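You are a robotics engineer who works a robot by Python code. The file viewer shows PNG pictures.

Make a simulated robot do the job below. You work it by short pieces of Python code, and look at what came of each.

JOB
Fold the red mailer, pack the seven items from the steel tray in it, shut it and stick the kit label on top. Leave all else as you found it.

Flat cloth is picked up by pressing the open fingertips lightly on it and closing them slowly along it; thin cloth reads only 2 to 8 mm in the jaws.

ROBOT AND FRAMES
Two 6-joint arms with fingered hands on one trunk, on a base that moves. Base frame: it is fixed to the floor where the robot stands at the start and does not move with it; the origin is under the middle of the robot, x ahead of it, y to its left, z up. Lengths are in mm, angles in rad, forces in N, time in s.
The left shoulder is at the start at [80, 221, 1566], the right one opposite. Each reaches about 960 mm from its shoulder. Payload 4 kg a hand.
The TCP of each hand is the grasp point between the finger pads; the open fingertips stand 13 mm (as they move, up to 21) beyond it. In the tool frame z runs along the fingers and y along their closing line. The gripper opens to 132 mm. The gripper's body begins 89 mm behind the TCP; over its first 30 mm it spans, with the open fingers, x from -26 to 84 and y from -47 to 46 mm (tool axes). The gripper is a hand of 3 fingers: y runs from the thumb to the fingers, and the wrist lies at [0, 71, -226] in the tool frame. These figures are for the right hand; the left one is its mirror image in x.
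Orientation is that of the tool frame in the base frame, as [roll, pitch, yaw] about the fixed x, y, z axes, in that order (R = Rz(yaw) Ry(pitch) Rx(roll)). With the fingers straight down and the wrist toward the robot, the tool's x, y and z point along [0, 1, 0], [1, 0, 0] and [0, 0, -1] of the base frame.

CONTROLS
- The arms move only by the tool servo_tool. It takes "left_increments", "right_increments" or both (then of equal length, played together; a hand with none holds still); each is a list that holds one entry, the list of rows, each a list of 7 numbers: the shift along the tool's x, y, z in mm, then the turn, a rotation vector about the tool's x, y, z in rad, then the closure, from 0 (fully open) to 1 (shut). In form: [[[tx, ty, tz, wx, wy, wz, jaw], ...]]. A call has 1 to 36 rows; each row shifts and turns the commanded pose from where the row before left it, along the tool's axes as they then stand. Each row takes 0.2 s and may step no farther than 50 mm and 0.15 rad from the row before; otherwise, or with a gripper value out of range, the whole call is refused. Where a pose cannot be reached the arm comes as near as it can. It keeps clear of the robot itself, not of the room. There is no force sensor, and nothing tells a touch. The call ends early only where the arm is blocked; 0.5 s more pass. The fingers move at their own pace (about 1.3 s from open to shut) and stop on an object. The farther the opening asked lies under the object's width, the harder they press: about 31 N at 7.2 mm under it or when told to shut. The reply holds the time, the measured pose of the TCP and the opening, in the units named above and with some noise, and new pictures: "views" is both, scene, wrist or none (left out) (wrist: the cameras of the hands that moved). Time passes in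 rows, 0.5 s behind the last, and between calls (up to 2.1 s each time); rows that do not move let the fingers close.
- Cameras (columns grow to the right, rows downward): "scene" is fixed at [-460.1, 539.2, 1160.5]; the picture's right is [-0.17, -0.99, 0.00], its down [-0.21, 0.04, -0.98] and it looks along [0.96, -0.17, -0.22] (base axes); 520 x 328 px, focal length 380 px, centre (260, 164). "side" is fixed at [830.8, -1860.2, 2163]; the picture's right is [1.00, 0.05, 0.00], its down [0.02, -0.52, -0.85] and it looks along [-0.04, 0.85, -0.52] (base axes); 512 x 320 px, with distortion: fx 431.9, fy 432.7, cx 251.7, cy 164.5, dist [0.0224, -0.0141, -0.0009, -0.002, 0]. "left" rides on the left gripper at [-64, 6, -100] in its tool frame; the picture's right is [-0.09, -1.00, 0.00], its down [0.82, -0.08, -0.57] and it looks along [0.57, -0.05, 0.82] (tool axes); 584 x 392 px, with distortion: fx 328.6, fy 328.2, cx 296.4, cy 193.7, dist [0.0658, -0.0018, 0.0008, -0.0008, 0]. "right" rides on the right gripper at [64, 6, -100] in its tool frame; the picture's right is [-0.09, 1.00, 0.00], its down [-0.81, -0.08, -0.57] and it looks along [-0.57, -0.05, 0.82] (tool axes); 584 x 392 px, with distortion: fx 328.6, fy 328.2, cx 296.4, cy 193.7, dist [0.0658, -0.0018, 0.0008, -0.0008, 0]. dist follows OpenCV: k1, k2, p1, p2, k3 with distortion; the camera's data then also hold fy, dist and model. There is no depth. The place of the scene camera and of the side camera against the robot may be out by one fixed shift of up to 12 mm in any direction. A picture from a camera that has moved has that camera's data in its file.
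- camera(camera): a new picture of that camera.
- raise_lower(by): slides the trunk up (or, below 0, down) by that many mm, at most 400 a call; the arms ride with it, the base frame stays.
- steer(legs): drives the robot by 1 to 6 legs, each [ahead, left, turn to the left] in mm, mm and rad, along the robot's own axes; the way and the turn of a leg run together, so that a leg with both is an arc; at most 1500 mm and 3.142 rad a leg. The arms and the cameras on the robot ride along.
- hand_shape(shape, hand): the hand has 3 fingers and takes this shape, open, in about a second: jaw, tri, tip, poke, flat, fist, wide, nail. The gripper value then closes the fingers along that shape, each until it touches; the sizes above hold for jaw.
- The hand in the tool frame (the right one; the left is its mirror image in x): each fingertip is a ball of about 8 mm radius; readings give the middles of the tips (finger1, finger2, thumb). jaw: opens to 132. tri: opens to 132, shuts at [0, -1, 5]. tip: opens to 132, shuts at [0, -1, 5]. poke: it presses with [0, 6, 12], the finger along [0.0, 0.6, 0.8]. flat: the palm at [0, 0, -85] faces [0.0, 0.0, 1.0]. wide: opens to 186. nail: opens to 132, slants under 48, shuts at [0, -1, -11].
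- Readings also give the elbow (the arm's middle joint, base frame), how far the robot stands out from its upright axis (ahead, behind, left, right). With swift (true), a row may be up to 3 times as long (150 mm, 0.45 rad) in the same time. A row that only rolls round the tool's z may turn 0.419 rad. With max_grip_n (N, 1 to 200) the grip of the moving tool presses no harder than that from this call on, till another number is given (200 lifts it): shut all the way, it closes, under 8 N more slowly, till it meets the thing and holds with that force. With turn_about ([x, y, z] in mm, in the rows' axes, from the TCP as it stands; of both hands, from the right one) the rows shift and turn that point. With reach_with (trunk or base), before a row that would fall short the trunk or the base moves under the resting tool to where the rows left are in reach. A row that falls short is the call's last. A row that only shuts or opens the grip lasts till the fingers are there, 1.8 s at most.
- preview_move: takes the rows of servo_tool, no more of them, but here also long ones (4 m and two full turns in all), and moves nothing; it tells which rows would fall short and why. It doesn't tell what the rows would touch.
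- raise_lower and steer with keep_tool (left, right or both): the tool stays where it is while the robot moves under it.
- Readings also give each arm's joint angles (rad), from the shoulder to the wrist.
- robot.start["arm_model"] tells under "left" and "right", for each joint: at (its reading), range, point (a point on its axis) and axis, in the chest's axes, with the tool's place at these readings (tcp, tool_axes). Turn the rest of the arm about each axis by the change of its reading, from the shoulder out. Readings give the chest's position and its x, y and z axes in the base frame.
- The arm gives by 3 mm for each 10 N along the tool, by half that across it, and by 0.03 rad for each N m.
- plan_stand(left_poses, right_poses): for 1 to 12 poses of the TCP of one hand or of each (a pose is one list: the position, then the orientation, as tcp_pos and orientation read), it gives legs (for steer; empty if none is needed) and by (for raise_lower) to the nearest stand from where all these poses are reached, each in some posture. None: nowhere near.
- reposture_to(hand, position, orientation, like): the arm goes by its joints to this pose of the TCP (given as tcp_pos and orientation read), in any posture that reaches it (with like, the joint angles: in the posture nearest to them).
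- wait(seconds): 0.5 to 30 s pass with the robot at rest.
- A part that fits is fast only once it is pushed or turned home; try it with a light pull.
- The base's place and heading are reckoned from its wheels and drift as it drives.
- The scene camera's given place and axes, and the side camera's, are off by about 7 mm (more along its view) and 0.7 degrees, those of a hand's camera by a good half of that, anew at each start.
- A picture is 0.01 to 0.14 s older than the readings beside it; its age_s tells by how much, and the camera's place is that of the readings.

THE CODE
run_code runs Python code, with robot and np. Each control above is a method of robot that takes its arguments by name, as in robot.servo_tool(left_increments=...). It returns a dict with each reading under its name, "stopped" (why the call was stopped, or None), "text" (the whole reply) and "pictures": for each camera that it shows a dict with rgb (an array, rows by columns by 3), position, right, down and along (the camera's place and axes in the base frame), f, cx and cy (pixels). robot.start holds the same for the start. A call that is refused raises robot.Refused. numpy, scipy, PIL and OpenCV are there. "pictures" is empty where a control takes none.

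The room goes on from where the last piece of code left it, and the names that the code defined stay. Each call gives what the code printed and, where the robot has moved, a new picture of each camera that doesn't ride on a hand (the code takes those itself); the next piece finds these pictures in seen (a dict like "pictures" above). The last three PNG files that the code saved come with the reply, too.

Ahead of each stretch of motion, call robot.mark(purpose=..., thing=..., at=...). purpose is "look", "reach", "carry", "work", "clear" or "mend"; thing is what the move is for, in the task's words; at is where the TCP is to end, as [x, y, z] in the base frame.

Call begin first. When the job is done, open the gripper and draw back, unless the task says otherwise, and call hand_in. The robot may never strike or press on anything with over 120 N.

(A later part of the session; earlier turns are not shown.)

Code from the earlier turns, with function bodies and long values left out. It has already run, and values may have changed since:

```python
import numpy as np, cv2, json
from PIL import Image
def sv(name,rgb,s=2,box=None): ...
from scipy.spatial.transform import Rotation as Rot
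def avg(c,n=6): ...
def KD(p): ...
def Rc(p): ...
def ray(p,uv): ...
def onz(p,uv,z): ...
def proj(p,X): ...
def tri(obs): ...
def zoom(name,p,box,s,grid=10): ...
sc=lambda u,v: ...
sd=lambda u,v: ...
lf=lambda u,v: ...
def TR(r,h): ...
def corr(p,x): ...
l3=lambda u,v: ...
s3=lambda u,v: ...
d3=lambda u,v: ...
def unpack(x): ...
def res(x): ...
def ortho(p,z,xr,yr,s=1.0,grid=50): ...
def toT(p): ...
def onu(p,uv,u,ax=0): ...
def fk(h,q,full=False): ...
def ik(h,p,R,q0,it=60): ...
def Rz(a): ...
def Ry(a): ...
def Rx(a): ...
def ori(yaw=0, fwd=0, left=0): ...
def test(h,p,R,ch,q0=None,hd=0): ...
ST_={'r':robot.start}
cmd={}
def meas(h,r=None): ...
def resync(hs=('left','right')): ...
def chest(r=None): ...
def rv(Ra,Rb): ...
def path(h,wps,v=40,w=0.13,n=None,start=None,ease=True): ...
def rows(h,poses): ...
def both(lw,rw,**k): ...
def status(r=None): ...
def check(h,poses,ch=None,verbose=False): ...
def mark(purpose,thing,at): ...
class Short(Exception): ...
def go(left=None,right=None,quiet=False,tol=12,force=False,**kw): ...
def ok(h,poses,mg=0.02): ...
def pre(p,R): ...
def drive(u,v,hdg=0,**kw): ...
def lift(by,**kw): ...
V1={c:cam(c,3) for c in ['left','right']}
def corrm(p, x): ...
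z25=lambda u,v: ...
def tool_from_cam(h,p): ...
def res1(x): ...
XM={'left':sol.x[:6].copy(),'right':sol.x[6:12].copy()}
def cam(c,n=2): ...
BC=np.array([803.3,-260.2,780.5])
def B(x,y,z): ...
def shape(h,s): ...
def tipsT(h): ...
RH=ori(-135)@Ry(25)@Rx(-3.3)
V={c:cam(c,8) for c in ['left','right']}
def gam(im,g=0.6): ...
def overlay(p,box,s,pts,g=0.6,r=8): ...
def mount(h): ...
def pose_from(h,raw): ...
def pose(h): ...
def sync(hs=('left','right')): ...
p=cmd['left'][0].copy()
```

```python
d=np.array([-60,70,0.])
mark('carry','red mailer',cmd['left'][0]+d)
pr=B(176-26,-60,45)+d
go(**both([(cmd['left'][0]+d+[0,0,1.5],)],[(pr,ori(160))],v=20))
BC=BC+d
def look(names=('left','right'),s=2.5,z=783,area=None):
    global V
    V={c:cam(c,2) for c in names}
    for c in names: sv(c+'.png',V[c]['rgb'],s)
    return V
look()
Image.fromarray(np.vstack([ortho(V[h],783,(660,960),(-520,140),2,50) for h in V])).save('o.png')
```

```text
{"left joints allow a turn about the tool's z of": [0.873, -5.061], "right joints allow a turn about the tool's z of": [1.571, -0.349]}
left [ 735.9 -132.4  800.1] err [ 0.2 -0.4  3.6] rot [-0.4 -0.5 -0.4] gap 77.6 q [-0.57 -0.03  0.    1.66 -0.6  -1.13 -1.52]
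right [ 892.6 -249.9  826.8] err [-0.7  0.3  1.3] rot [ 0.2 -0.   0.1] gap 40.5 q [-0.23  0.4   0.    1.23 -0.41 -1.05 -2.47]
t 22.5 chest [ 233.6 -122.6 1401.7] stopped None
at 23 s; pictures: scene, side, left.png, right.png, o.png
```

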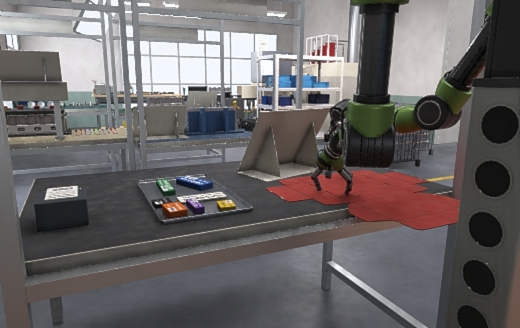

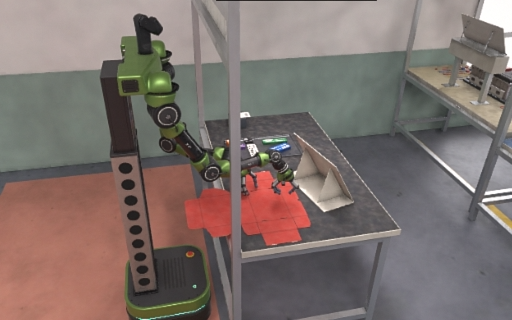

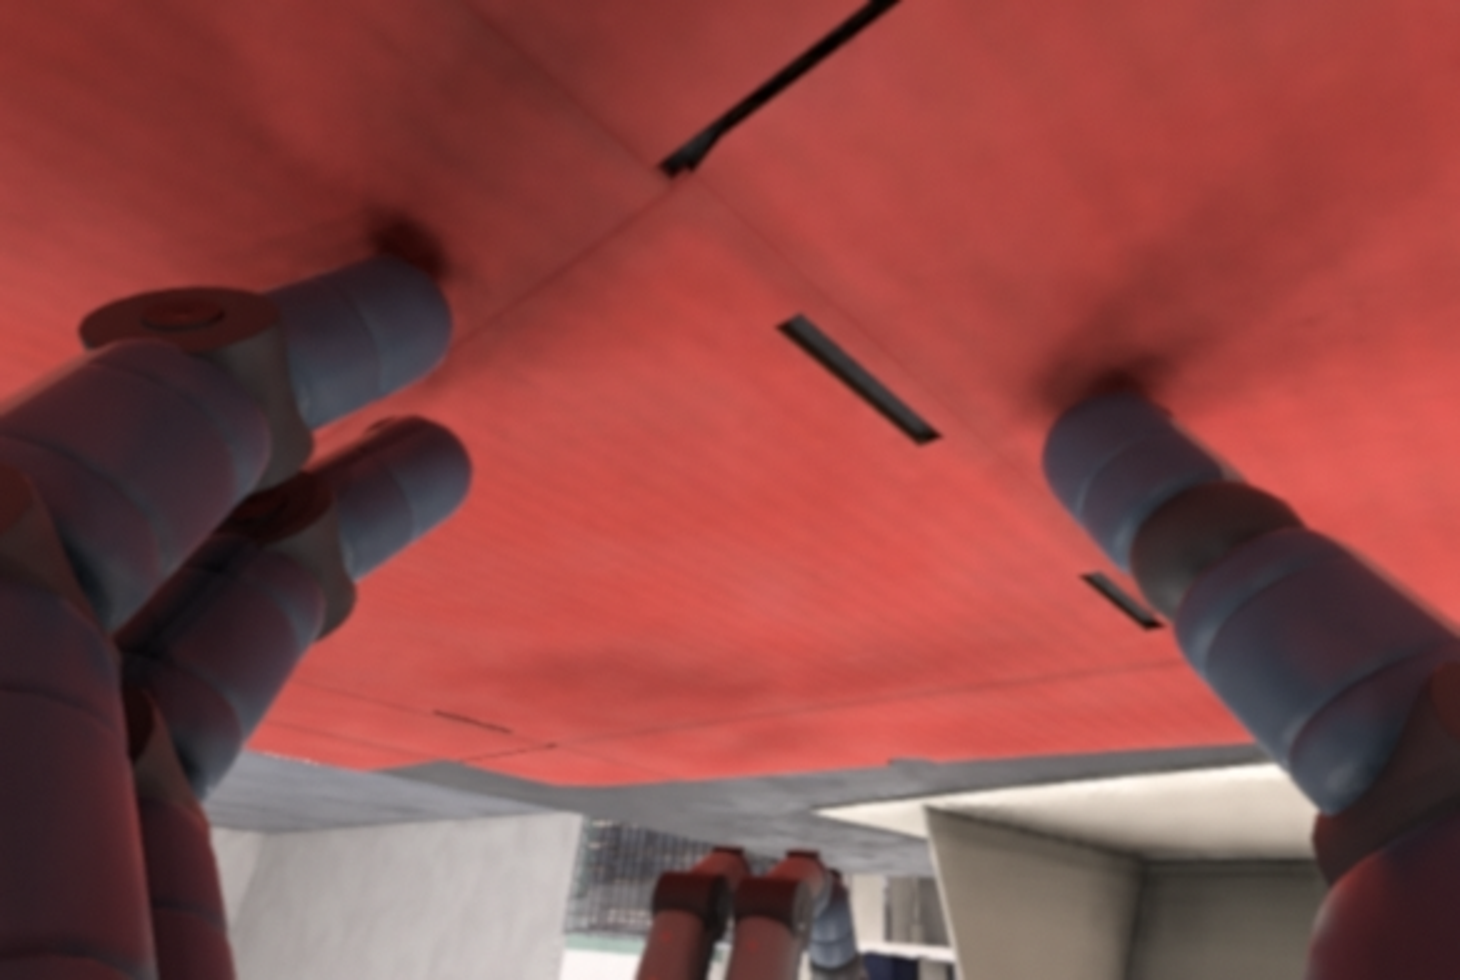

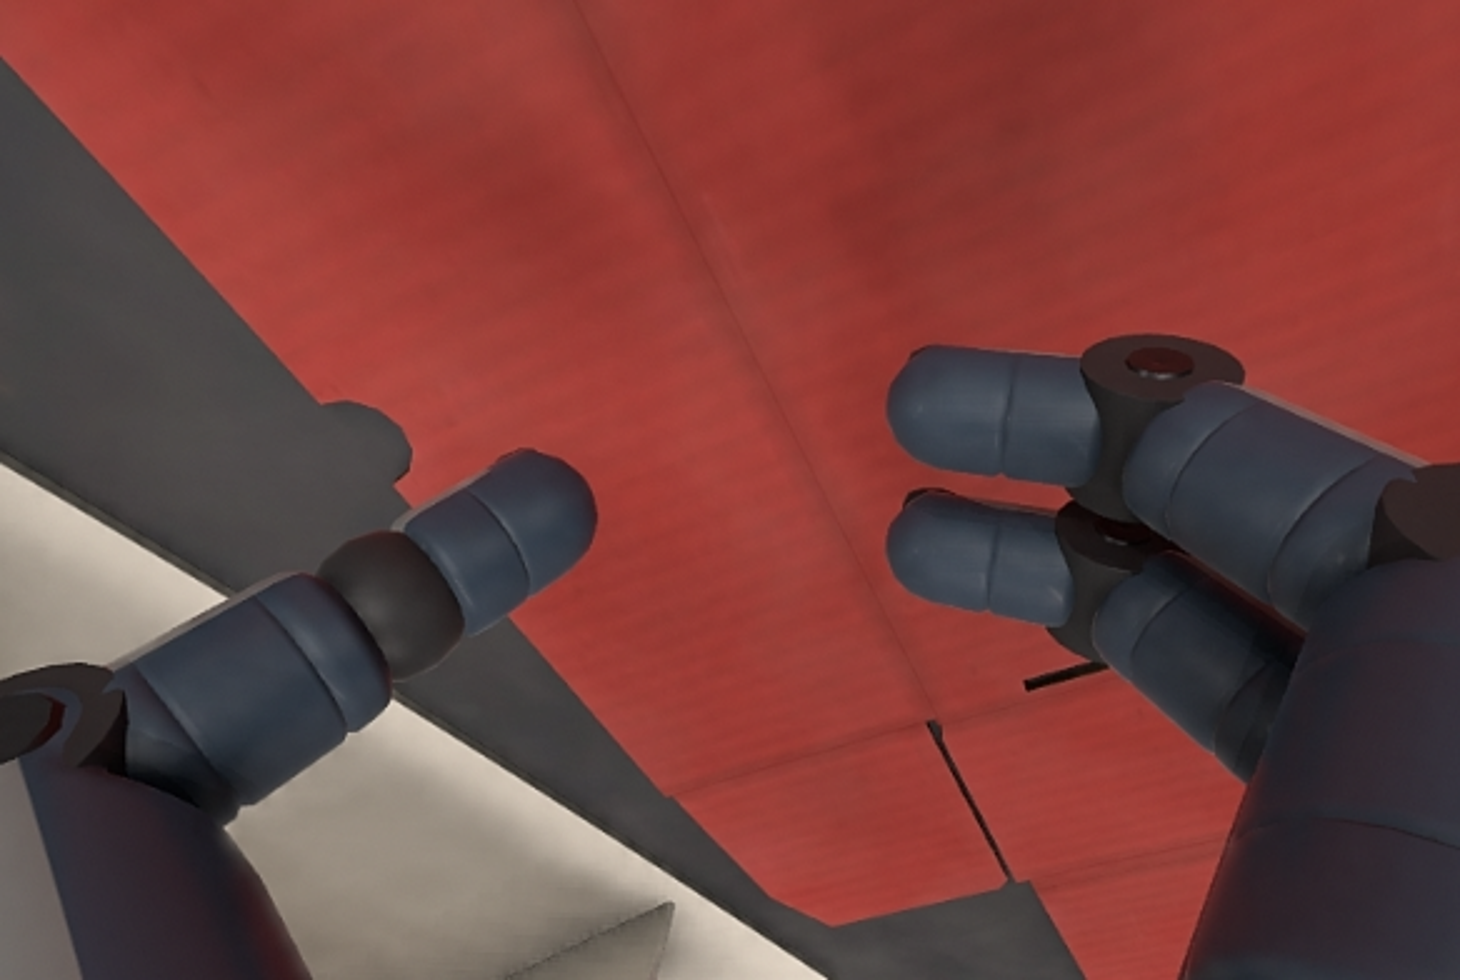

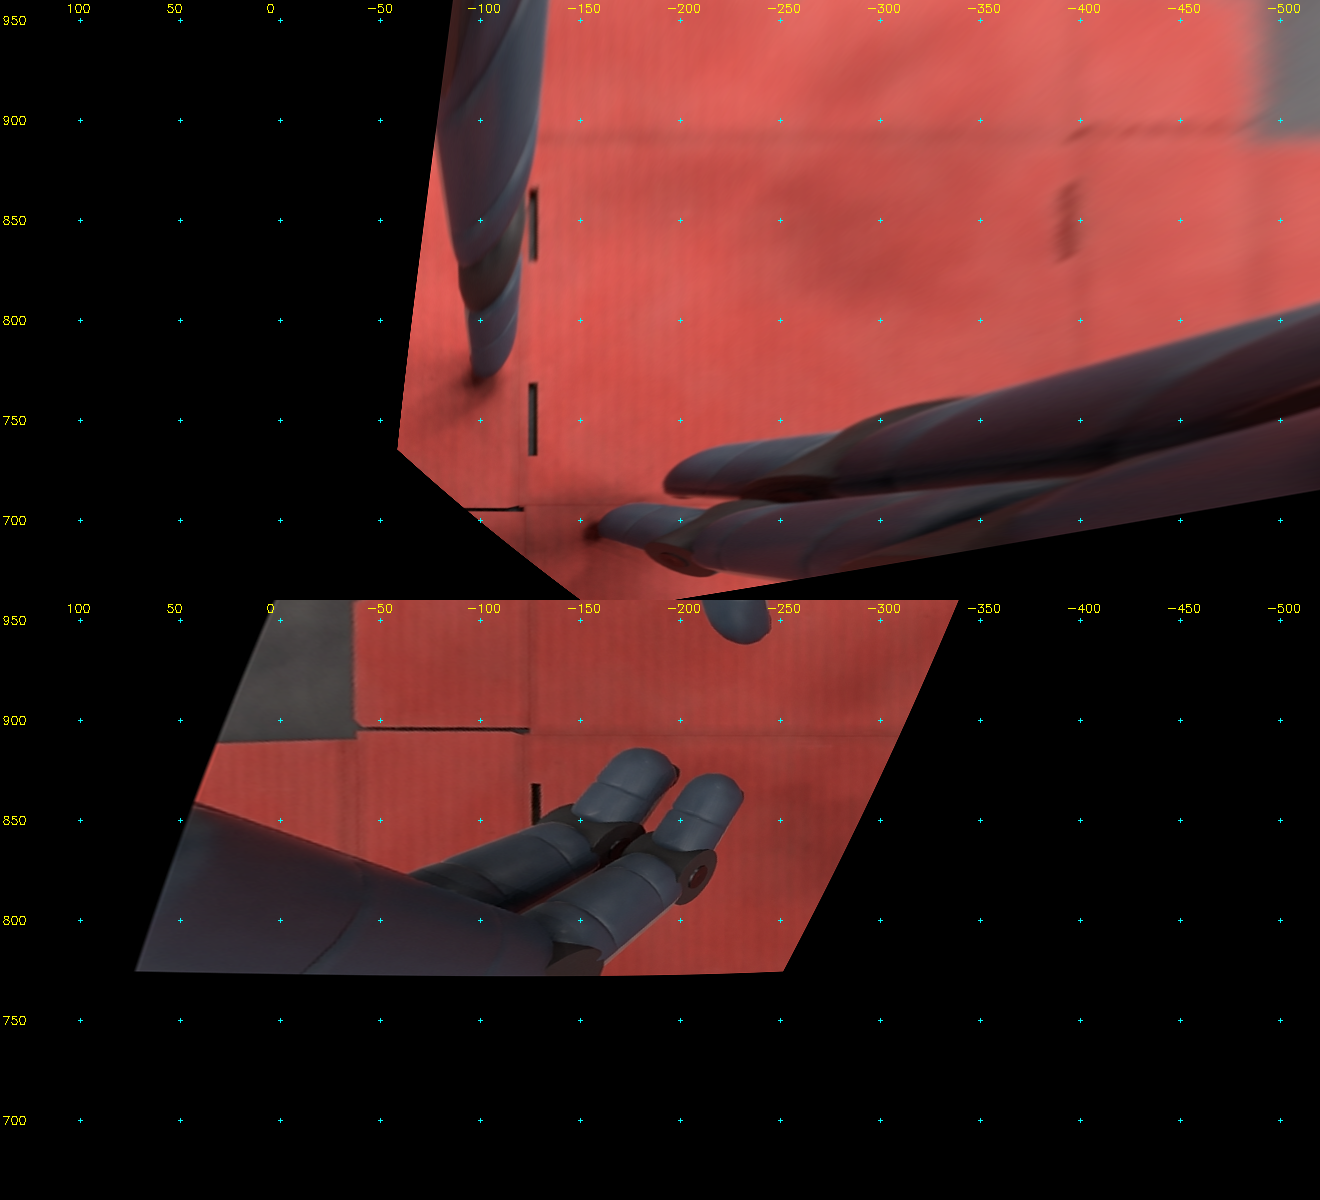

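```python
BC=np.array([800.3,-260.0,780.5])
NAIL=np.array([0,-27.5,-1.9])
def at(pt,R,pos): return np.array(pos,float)-R@pt
RN=ori(168)@Rx(-5); print('finger nail height over thumb',(RN@[0,27,-1.9]-RN@NAIL))
pl=B(-15,60,16.0)
pn=at(NAIL,RN,B(176+9,-70,0))
mark('mend','red mailer',pl)
mv=both([(cmd['left'][0]+[8,-8,12],),(pl+[-6,6,12],),(pl,)],[(pn+[0,0,18],RN),(pn+[0,0,3],RN)],v=22)
check('right',mv['right'])
go(**mv)
print(tipsT('right'),ST_['r']['right_fingertips'])
look()
Image.fromarray(ortho(V['right'],782,(880,1040),(-420,-200),6,10)).save('o.png')
```

```text
finger nail height over thumb [-53.11  11.29   4.75]
right 7 rows; ik miss 0.0 limit margin 0.24 max dq 0.12 post axis dist 201 q end [-0.05  0.78  0.    0.45 -0.24 -0.65 -2.74] elb [ 598. -328. 1163.] wr [ 909. -314. 1015.]
{"left joints allow a turn about the tool's z of": [1.047, -4.887], "right joints allow a turn about the tool's z of": [0.349, 0.0]}
left [ 782.9 -199.   799.6] err [-2.4  1.   3.1] rot [-0.1 -0.4 -0.4] gap 80.6 q [-0.64  0.18  0.    1.4  -0.64 -1.14 -1.43]
right [ 959.3 -322.9  786.5] err [1.  1.3 2.5] rot [0.1 0.1 0.3] gap 40.5 q [-0.05  0.74  0.    0.55 -0.22 -0.7  -2.76]
t 24.5 chest [ 233.4 -122.4 1401.8] stopped None
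[[ 932.13 -329.04  799.92]
 [ 936.83 -306.94  800.03]
 [ 988.62 -328.62  795.57]] [[11.5, 26.5, -11.1], [-11.1, 26.4, -11.2], [-0.4, -28.9, -11.7]]
at 25 s; pictures: scene, side, left.png, right.png, o.png
```

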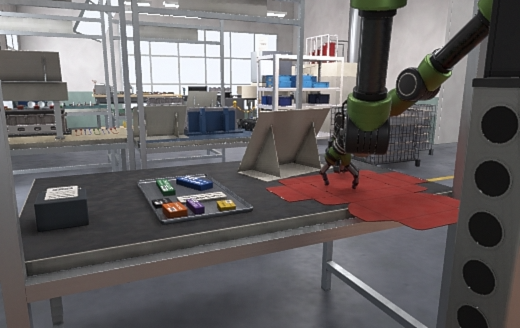

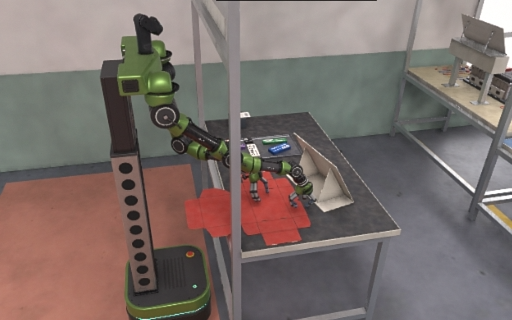

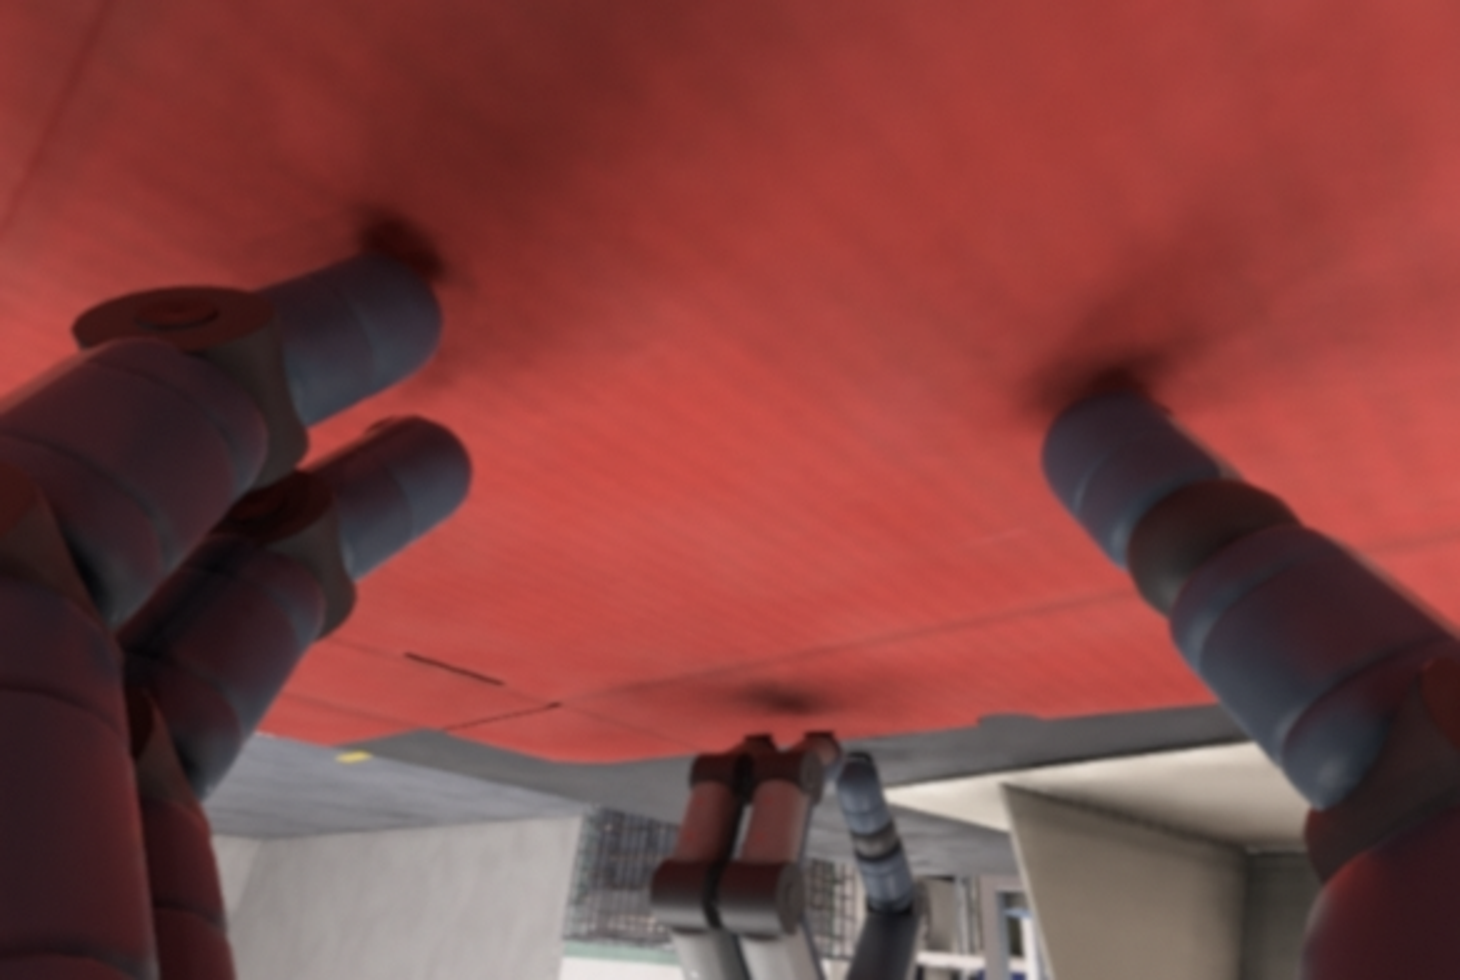

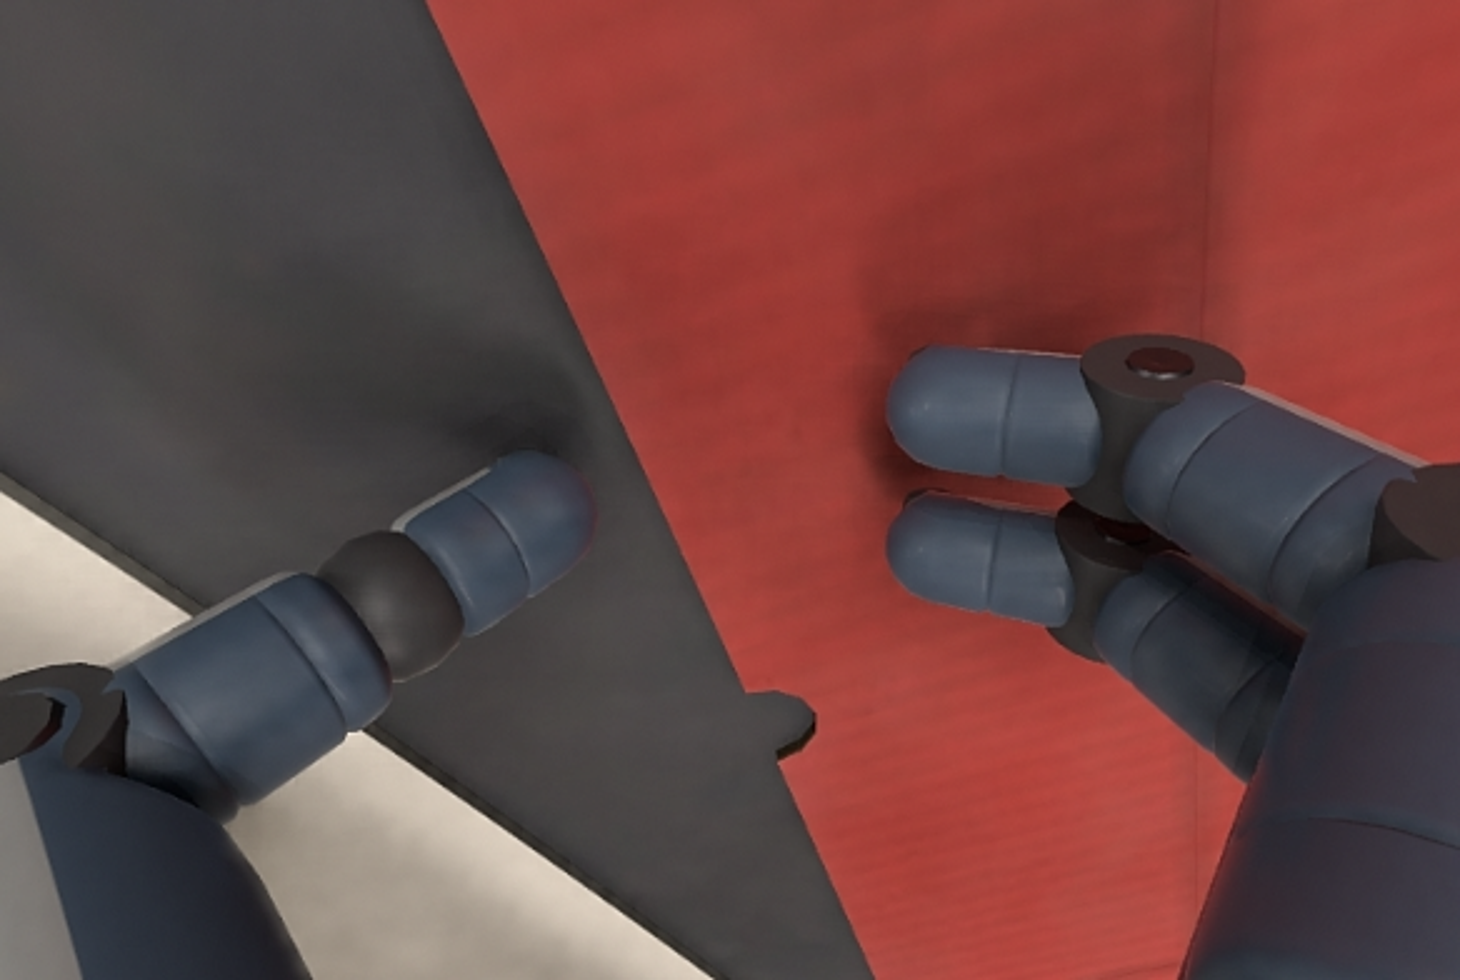

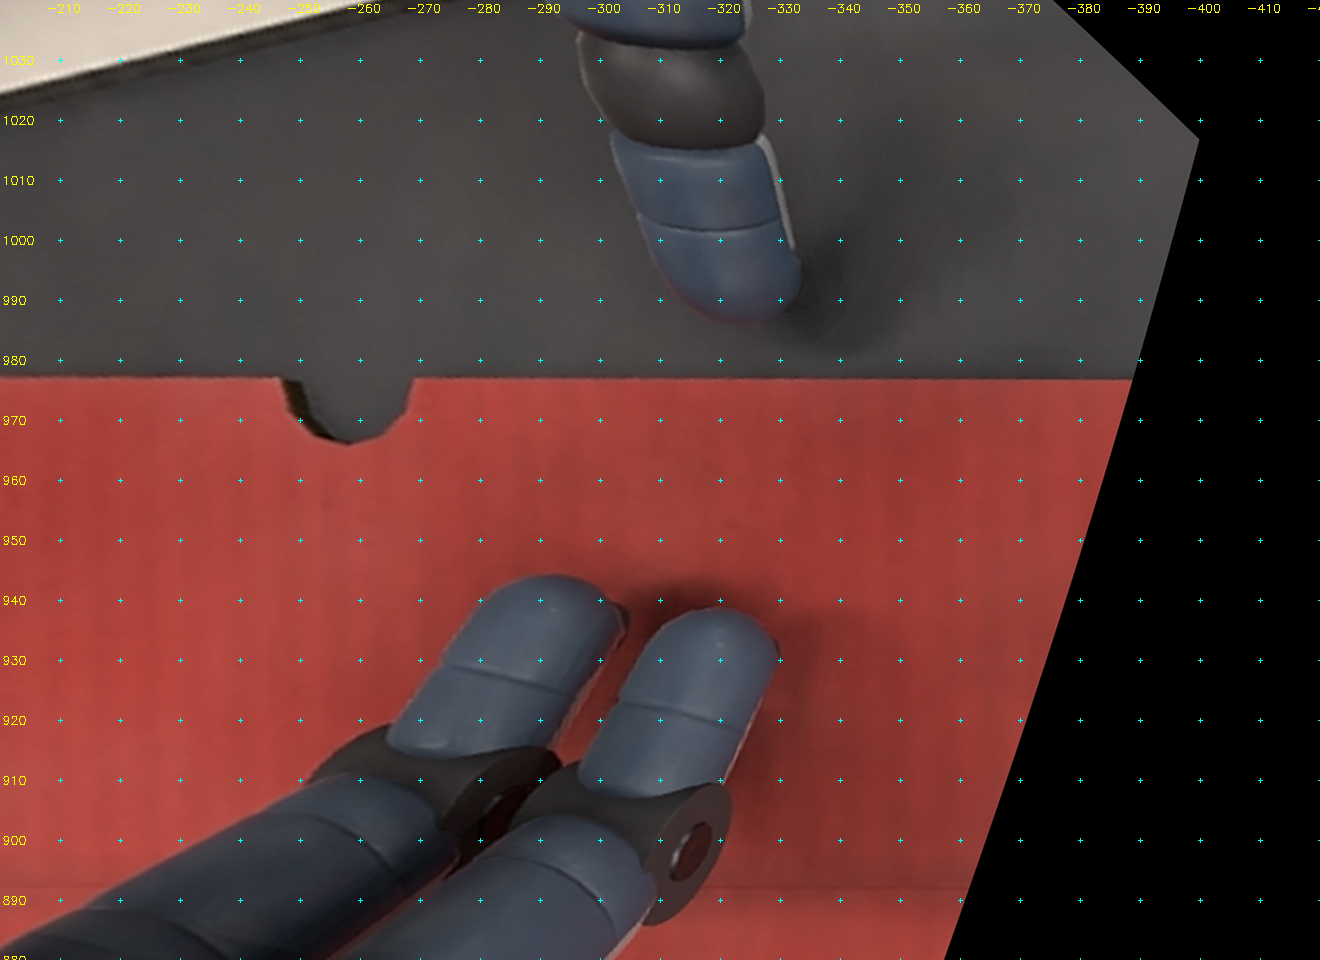

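```python
mark('work','red mailer front wall',cmd['right'][0]+[-15,0,10])
p=cmd['right'][0].copy()
go(right=[[p+d,RN,0.7] for d in np.array([[-1,0,-4],[-2,0,-7.5],[-6,0,-7.5],[-10,0,-7.5],[-14,0,-7.5]])])
print(tipsT('right'),ST_['r']['right_fingertips'],pose('right')[0])
look()
Image.fromarray(ortho(V['right'],782,(880,1040),(-420,-200),6,10)).save('o.png')
```

```text
{"right joints allow a turn about the tool's z of": [0.524, 0.0]}
left [ 783.1 -199.   799.5] err [-2.2  1.   3. ] rot [-0.2 -0.3 -0.4] gap 79.1 q [-0.64  0.18  0.    1.4  -0.64 -1.14 -1.43]
right [ 947.9 -321.6  780.8] err [3.5 2.6 4.3] rot [ 0.1 -0.4  0.3] gap 40.5 q [-0.05  0.66  0.    0.67 -0.22 -0.74 -2.77]
t 26.1 chest [ 233.5 -122.3 1401.7] stopped None
[[ 920.53 -327.75  793.95]
 [ 925.24 -305.65  794.13]
 [ 978.44 -328.23  790.41]] [[11.5, 26.5, -11.1], [-11.1, 26.4, -11.2], [0.2, -30.4, -12.1]] [ 948.69 -324.55  780.95]
at 26 s; pictures: scene, side, left.png, right.png, o.png
```

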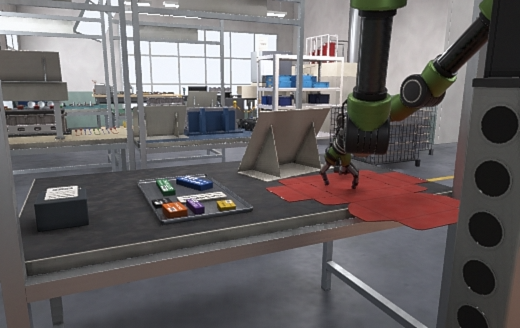

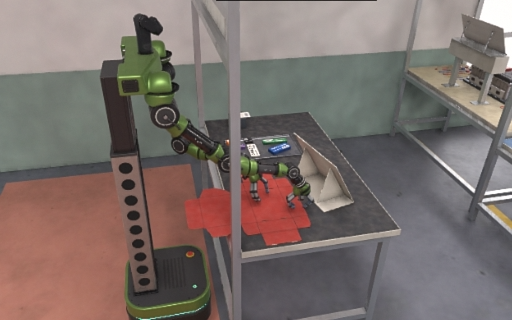

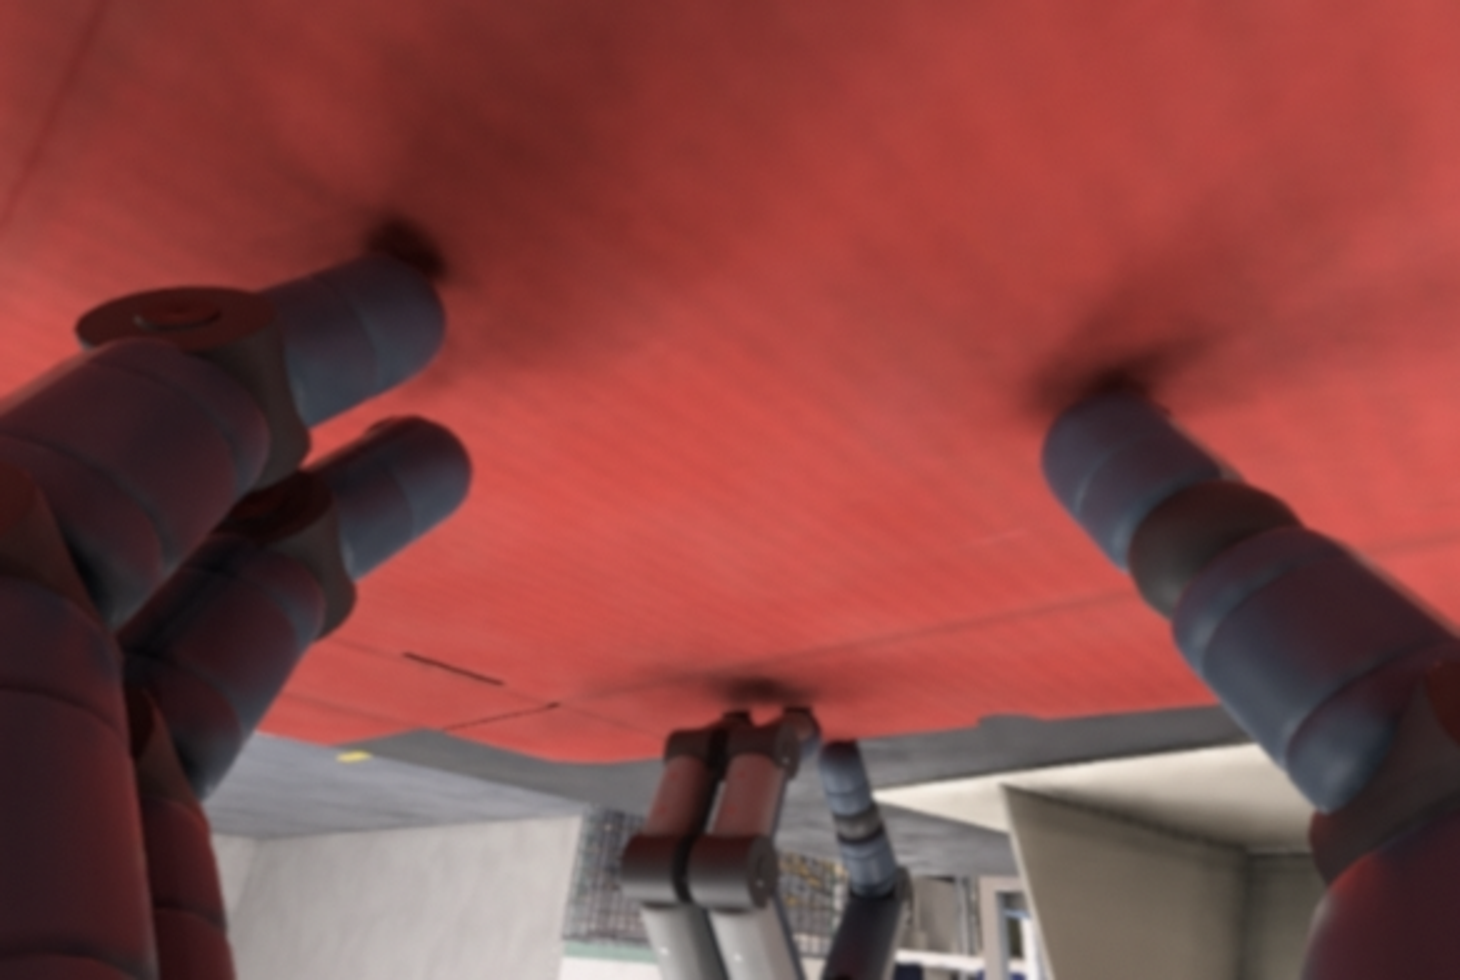

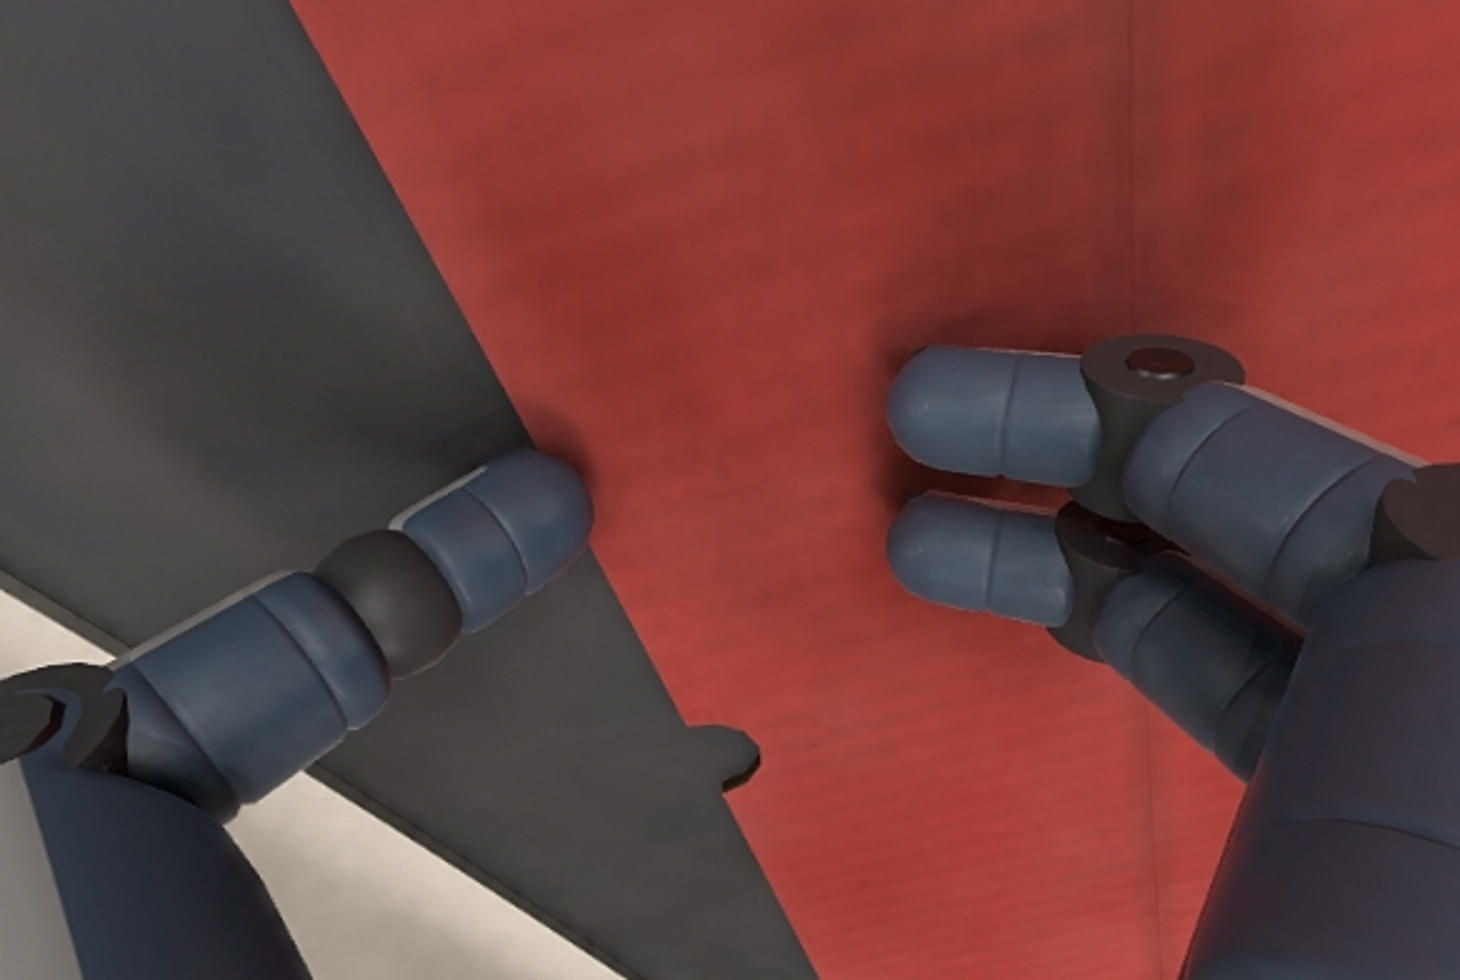

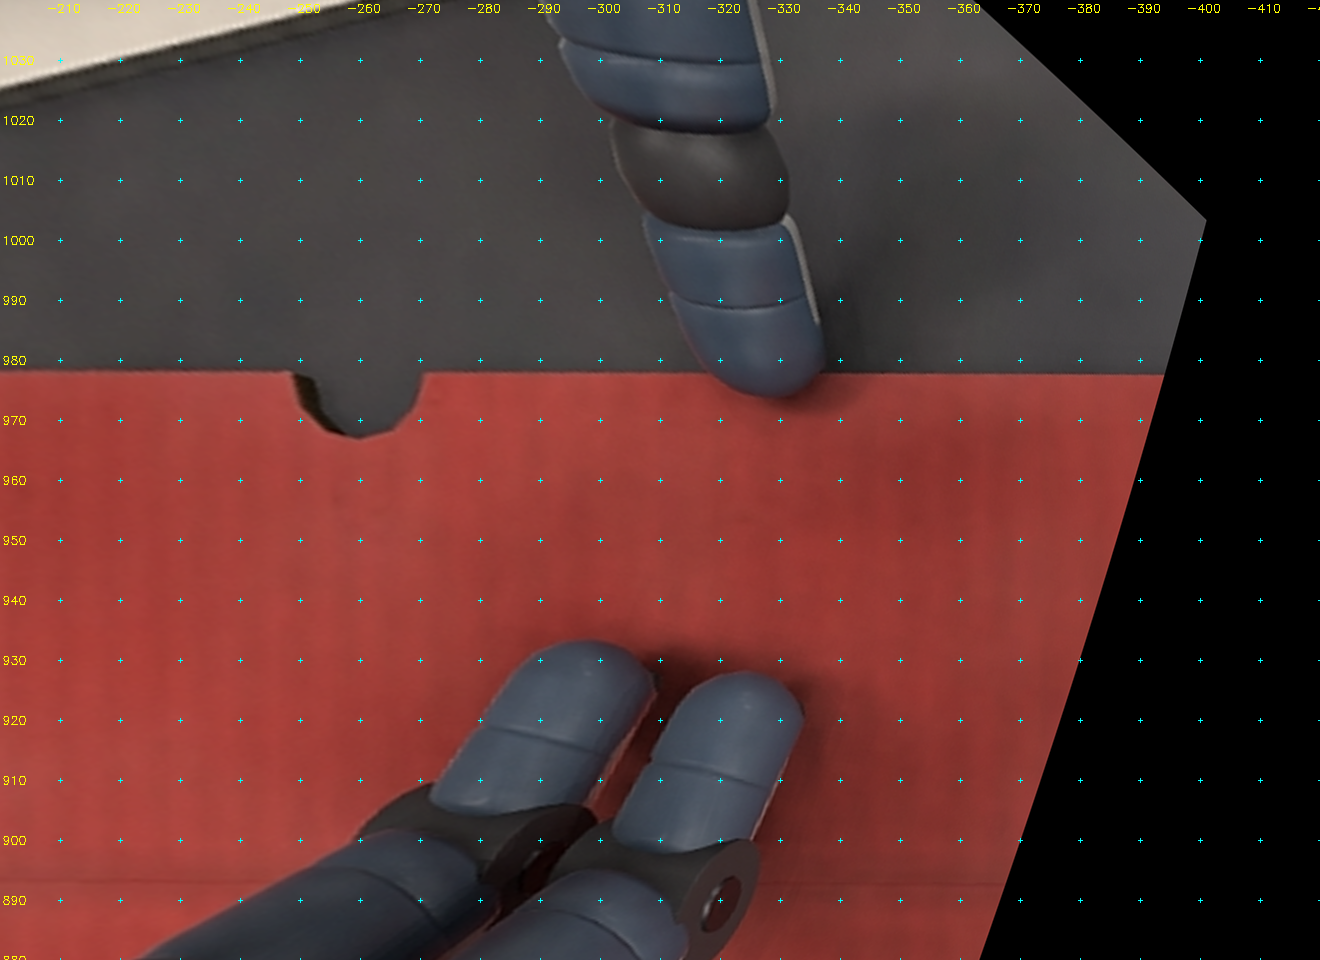

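```python
HF=np.array([893.0,0,781.5])   # front crease (runs along v)
def arc_y(pose0,hinge,phi,frac=1.0,pt=NAIL,dr=0):
    # turn a tool point about a crease along v by phi (deg, far edge rises); the hand turns by frac of it
    p,R,j=pose0; q=p+R@pt; h=np.array([hinge[0],q[1],hinge[2]]); r=q-h; r=r*(1+dr/np.linalg.norm(r))
    R2=Ry(-phi*frac)@R; return [h+Ry(-phi)@r-R2@pt,R2,j]
P0=[cmd['right'][0]+[-1,0,0],RN,0.7]
P1=[P0[0]+[0,0,2.5],RN,0.7]
go(right=[P0,P1]+[arc_y(P1,HF,a,0.3) for a in (2,5,9,13)])
print(tipsT('right'),ST_['r']['right_fingertips'])
look(s=2)
```

```text
{"right joints allow a turn about the tool's z of": [0.873, 0.0]}
left [ 784.5 -199.1  800.6] err [-0.8  0.9  4.1] rot [-0.2 -0.3 -0.4] gap 79.0 q [-0.64  0.19  0.    1.4  -0.64 -1.14 -1.43]
right [ 940.7 -323.2  796.2] err [-1.4  1.1  1.6] rot [ 0.3 -0.1  0.1] gap 40.4 q [-0.06  0.56  0.    0.89 -0.21 -0.79 -2.78]
t 28.7 chest [ 233.6 -122.7 1401.7] stopped None
[[ 912.58 -329.24  807.61]
 [ 917.34 -307.15  808.16]
 [ 969.4  -329.25  807.3 ]] [[11.5, 26.5, -11.1], [-11.1, 26.4, -11.2], [-0.2, -29.1, -11.7]]
at 29 s; pictures: scene, side, left.png, right.png
```

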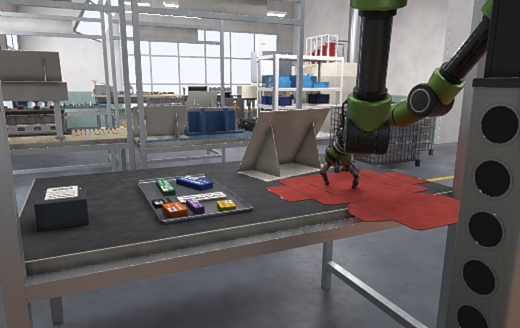

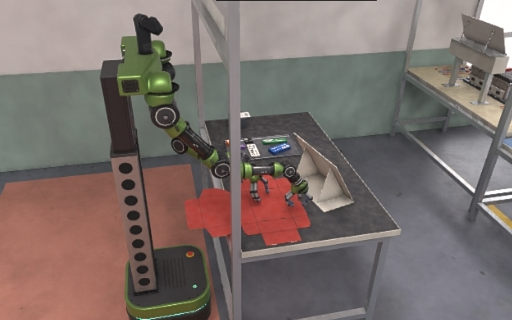

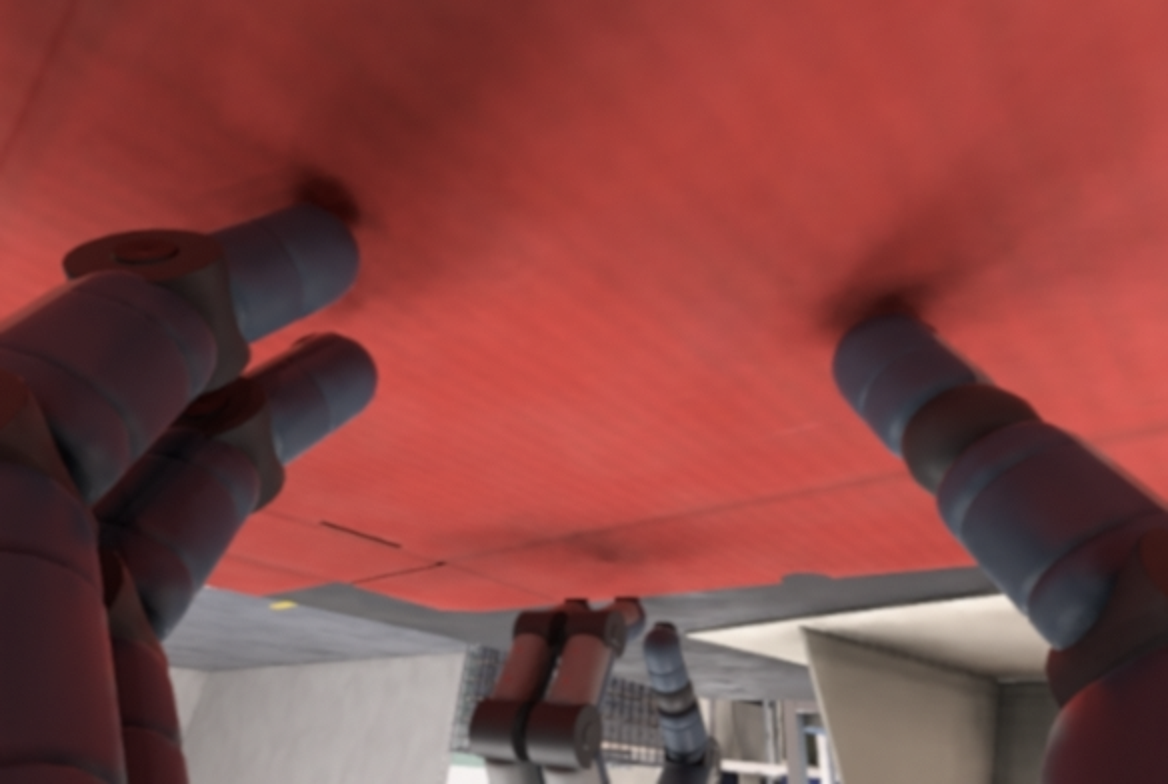

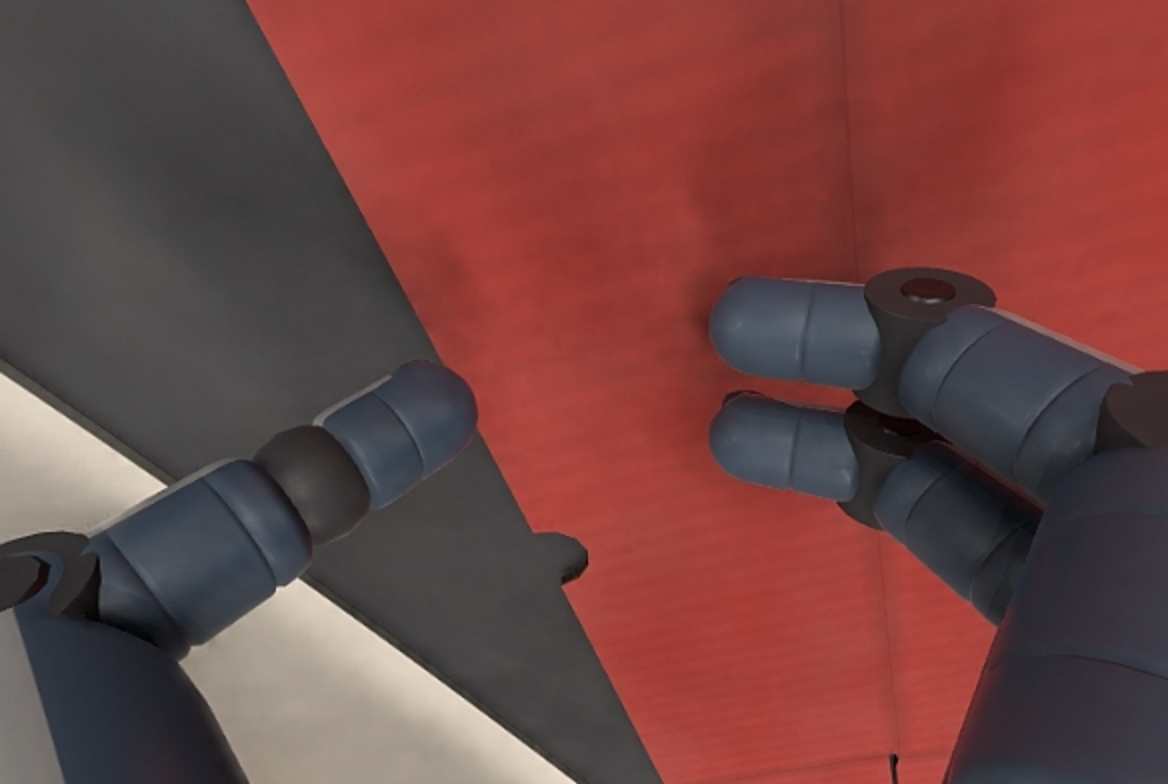

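```python
def toolortho(h,p,x,yr,zr,s=14):
    raw=p.get('raw',p); t,R=pose_from(h,raw); pc=corrm(raw,XM[h])
    ys=np.arange(yr[0],yr[1],1/s); zs=np.arange(zr[0],zr[1],1/s)
    G=np.stack(np.broadcast_arrays(x,ys[None,:],zs[:,None]),-1).reshape(-1,3)@R.T+t
    uv=proj(pc,G).reshape(len(zs),len(ys),2).astype(np.float32)
    im=gam(cv2.remap(p['rgb'],uv[...,0],uv[...,1],cv2.INTER_CUBIC),0.55)
    for y in range(int(np.ceil(yr[0]/5))*5,int(yr[1]),5):
        cv2.putText(im,str(y),(int((y-yr[0])*s)-10,12),0,.4,(255,255,0),1)
        for z in range(int(np.ceil(zr[0]/5))*5,int(zr[1]),5):
            cv2.circle(im,(int((y-yr[0])*s),int((z-zr[0])*s)),1,(0,255,255),-1); cv2.putText(im,str(z),(2,int((z-zr[0])*s)+4),0,.4,(255,255,0),1)
    return im
r0=avg('right',8); r0=toT(r0)
a=np.hstack([toolortho('right',V1['right'],0,(-100,-55),(-25,25)),toolortho('right',V1['right'],12,(55,100),(-25,25))])
Image.fromarray(a).save('a.png')
Image.fromarray(np.hstack([toolortho('right',r0,0,(-65,-10),(-40,10)),toolortho('right',r0,-12,(10,60),(-40,10))])).save('b.png')
Image.fromarray(gam(np.hstack([zoom(None,P_,b,9) for P_,b in [(toT(robot.start['pictures'].get('right',V1['right'])) if False else V1['right'],(55,150,145,230)),(V1['right'],(470,90,560,170))]]),.5)).save('c.png')
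```

```text
at 29 s; pictures: a.png, b.png, c.png
```

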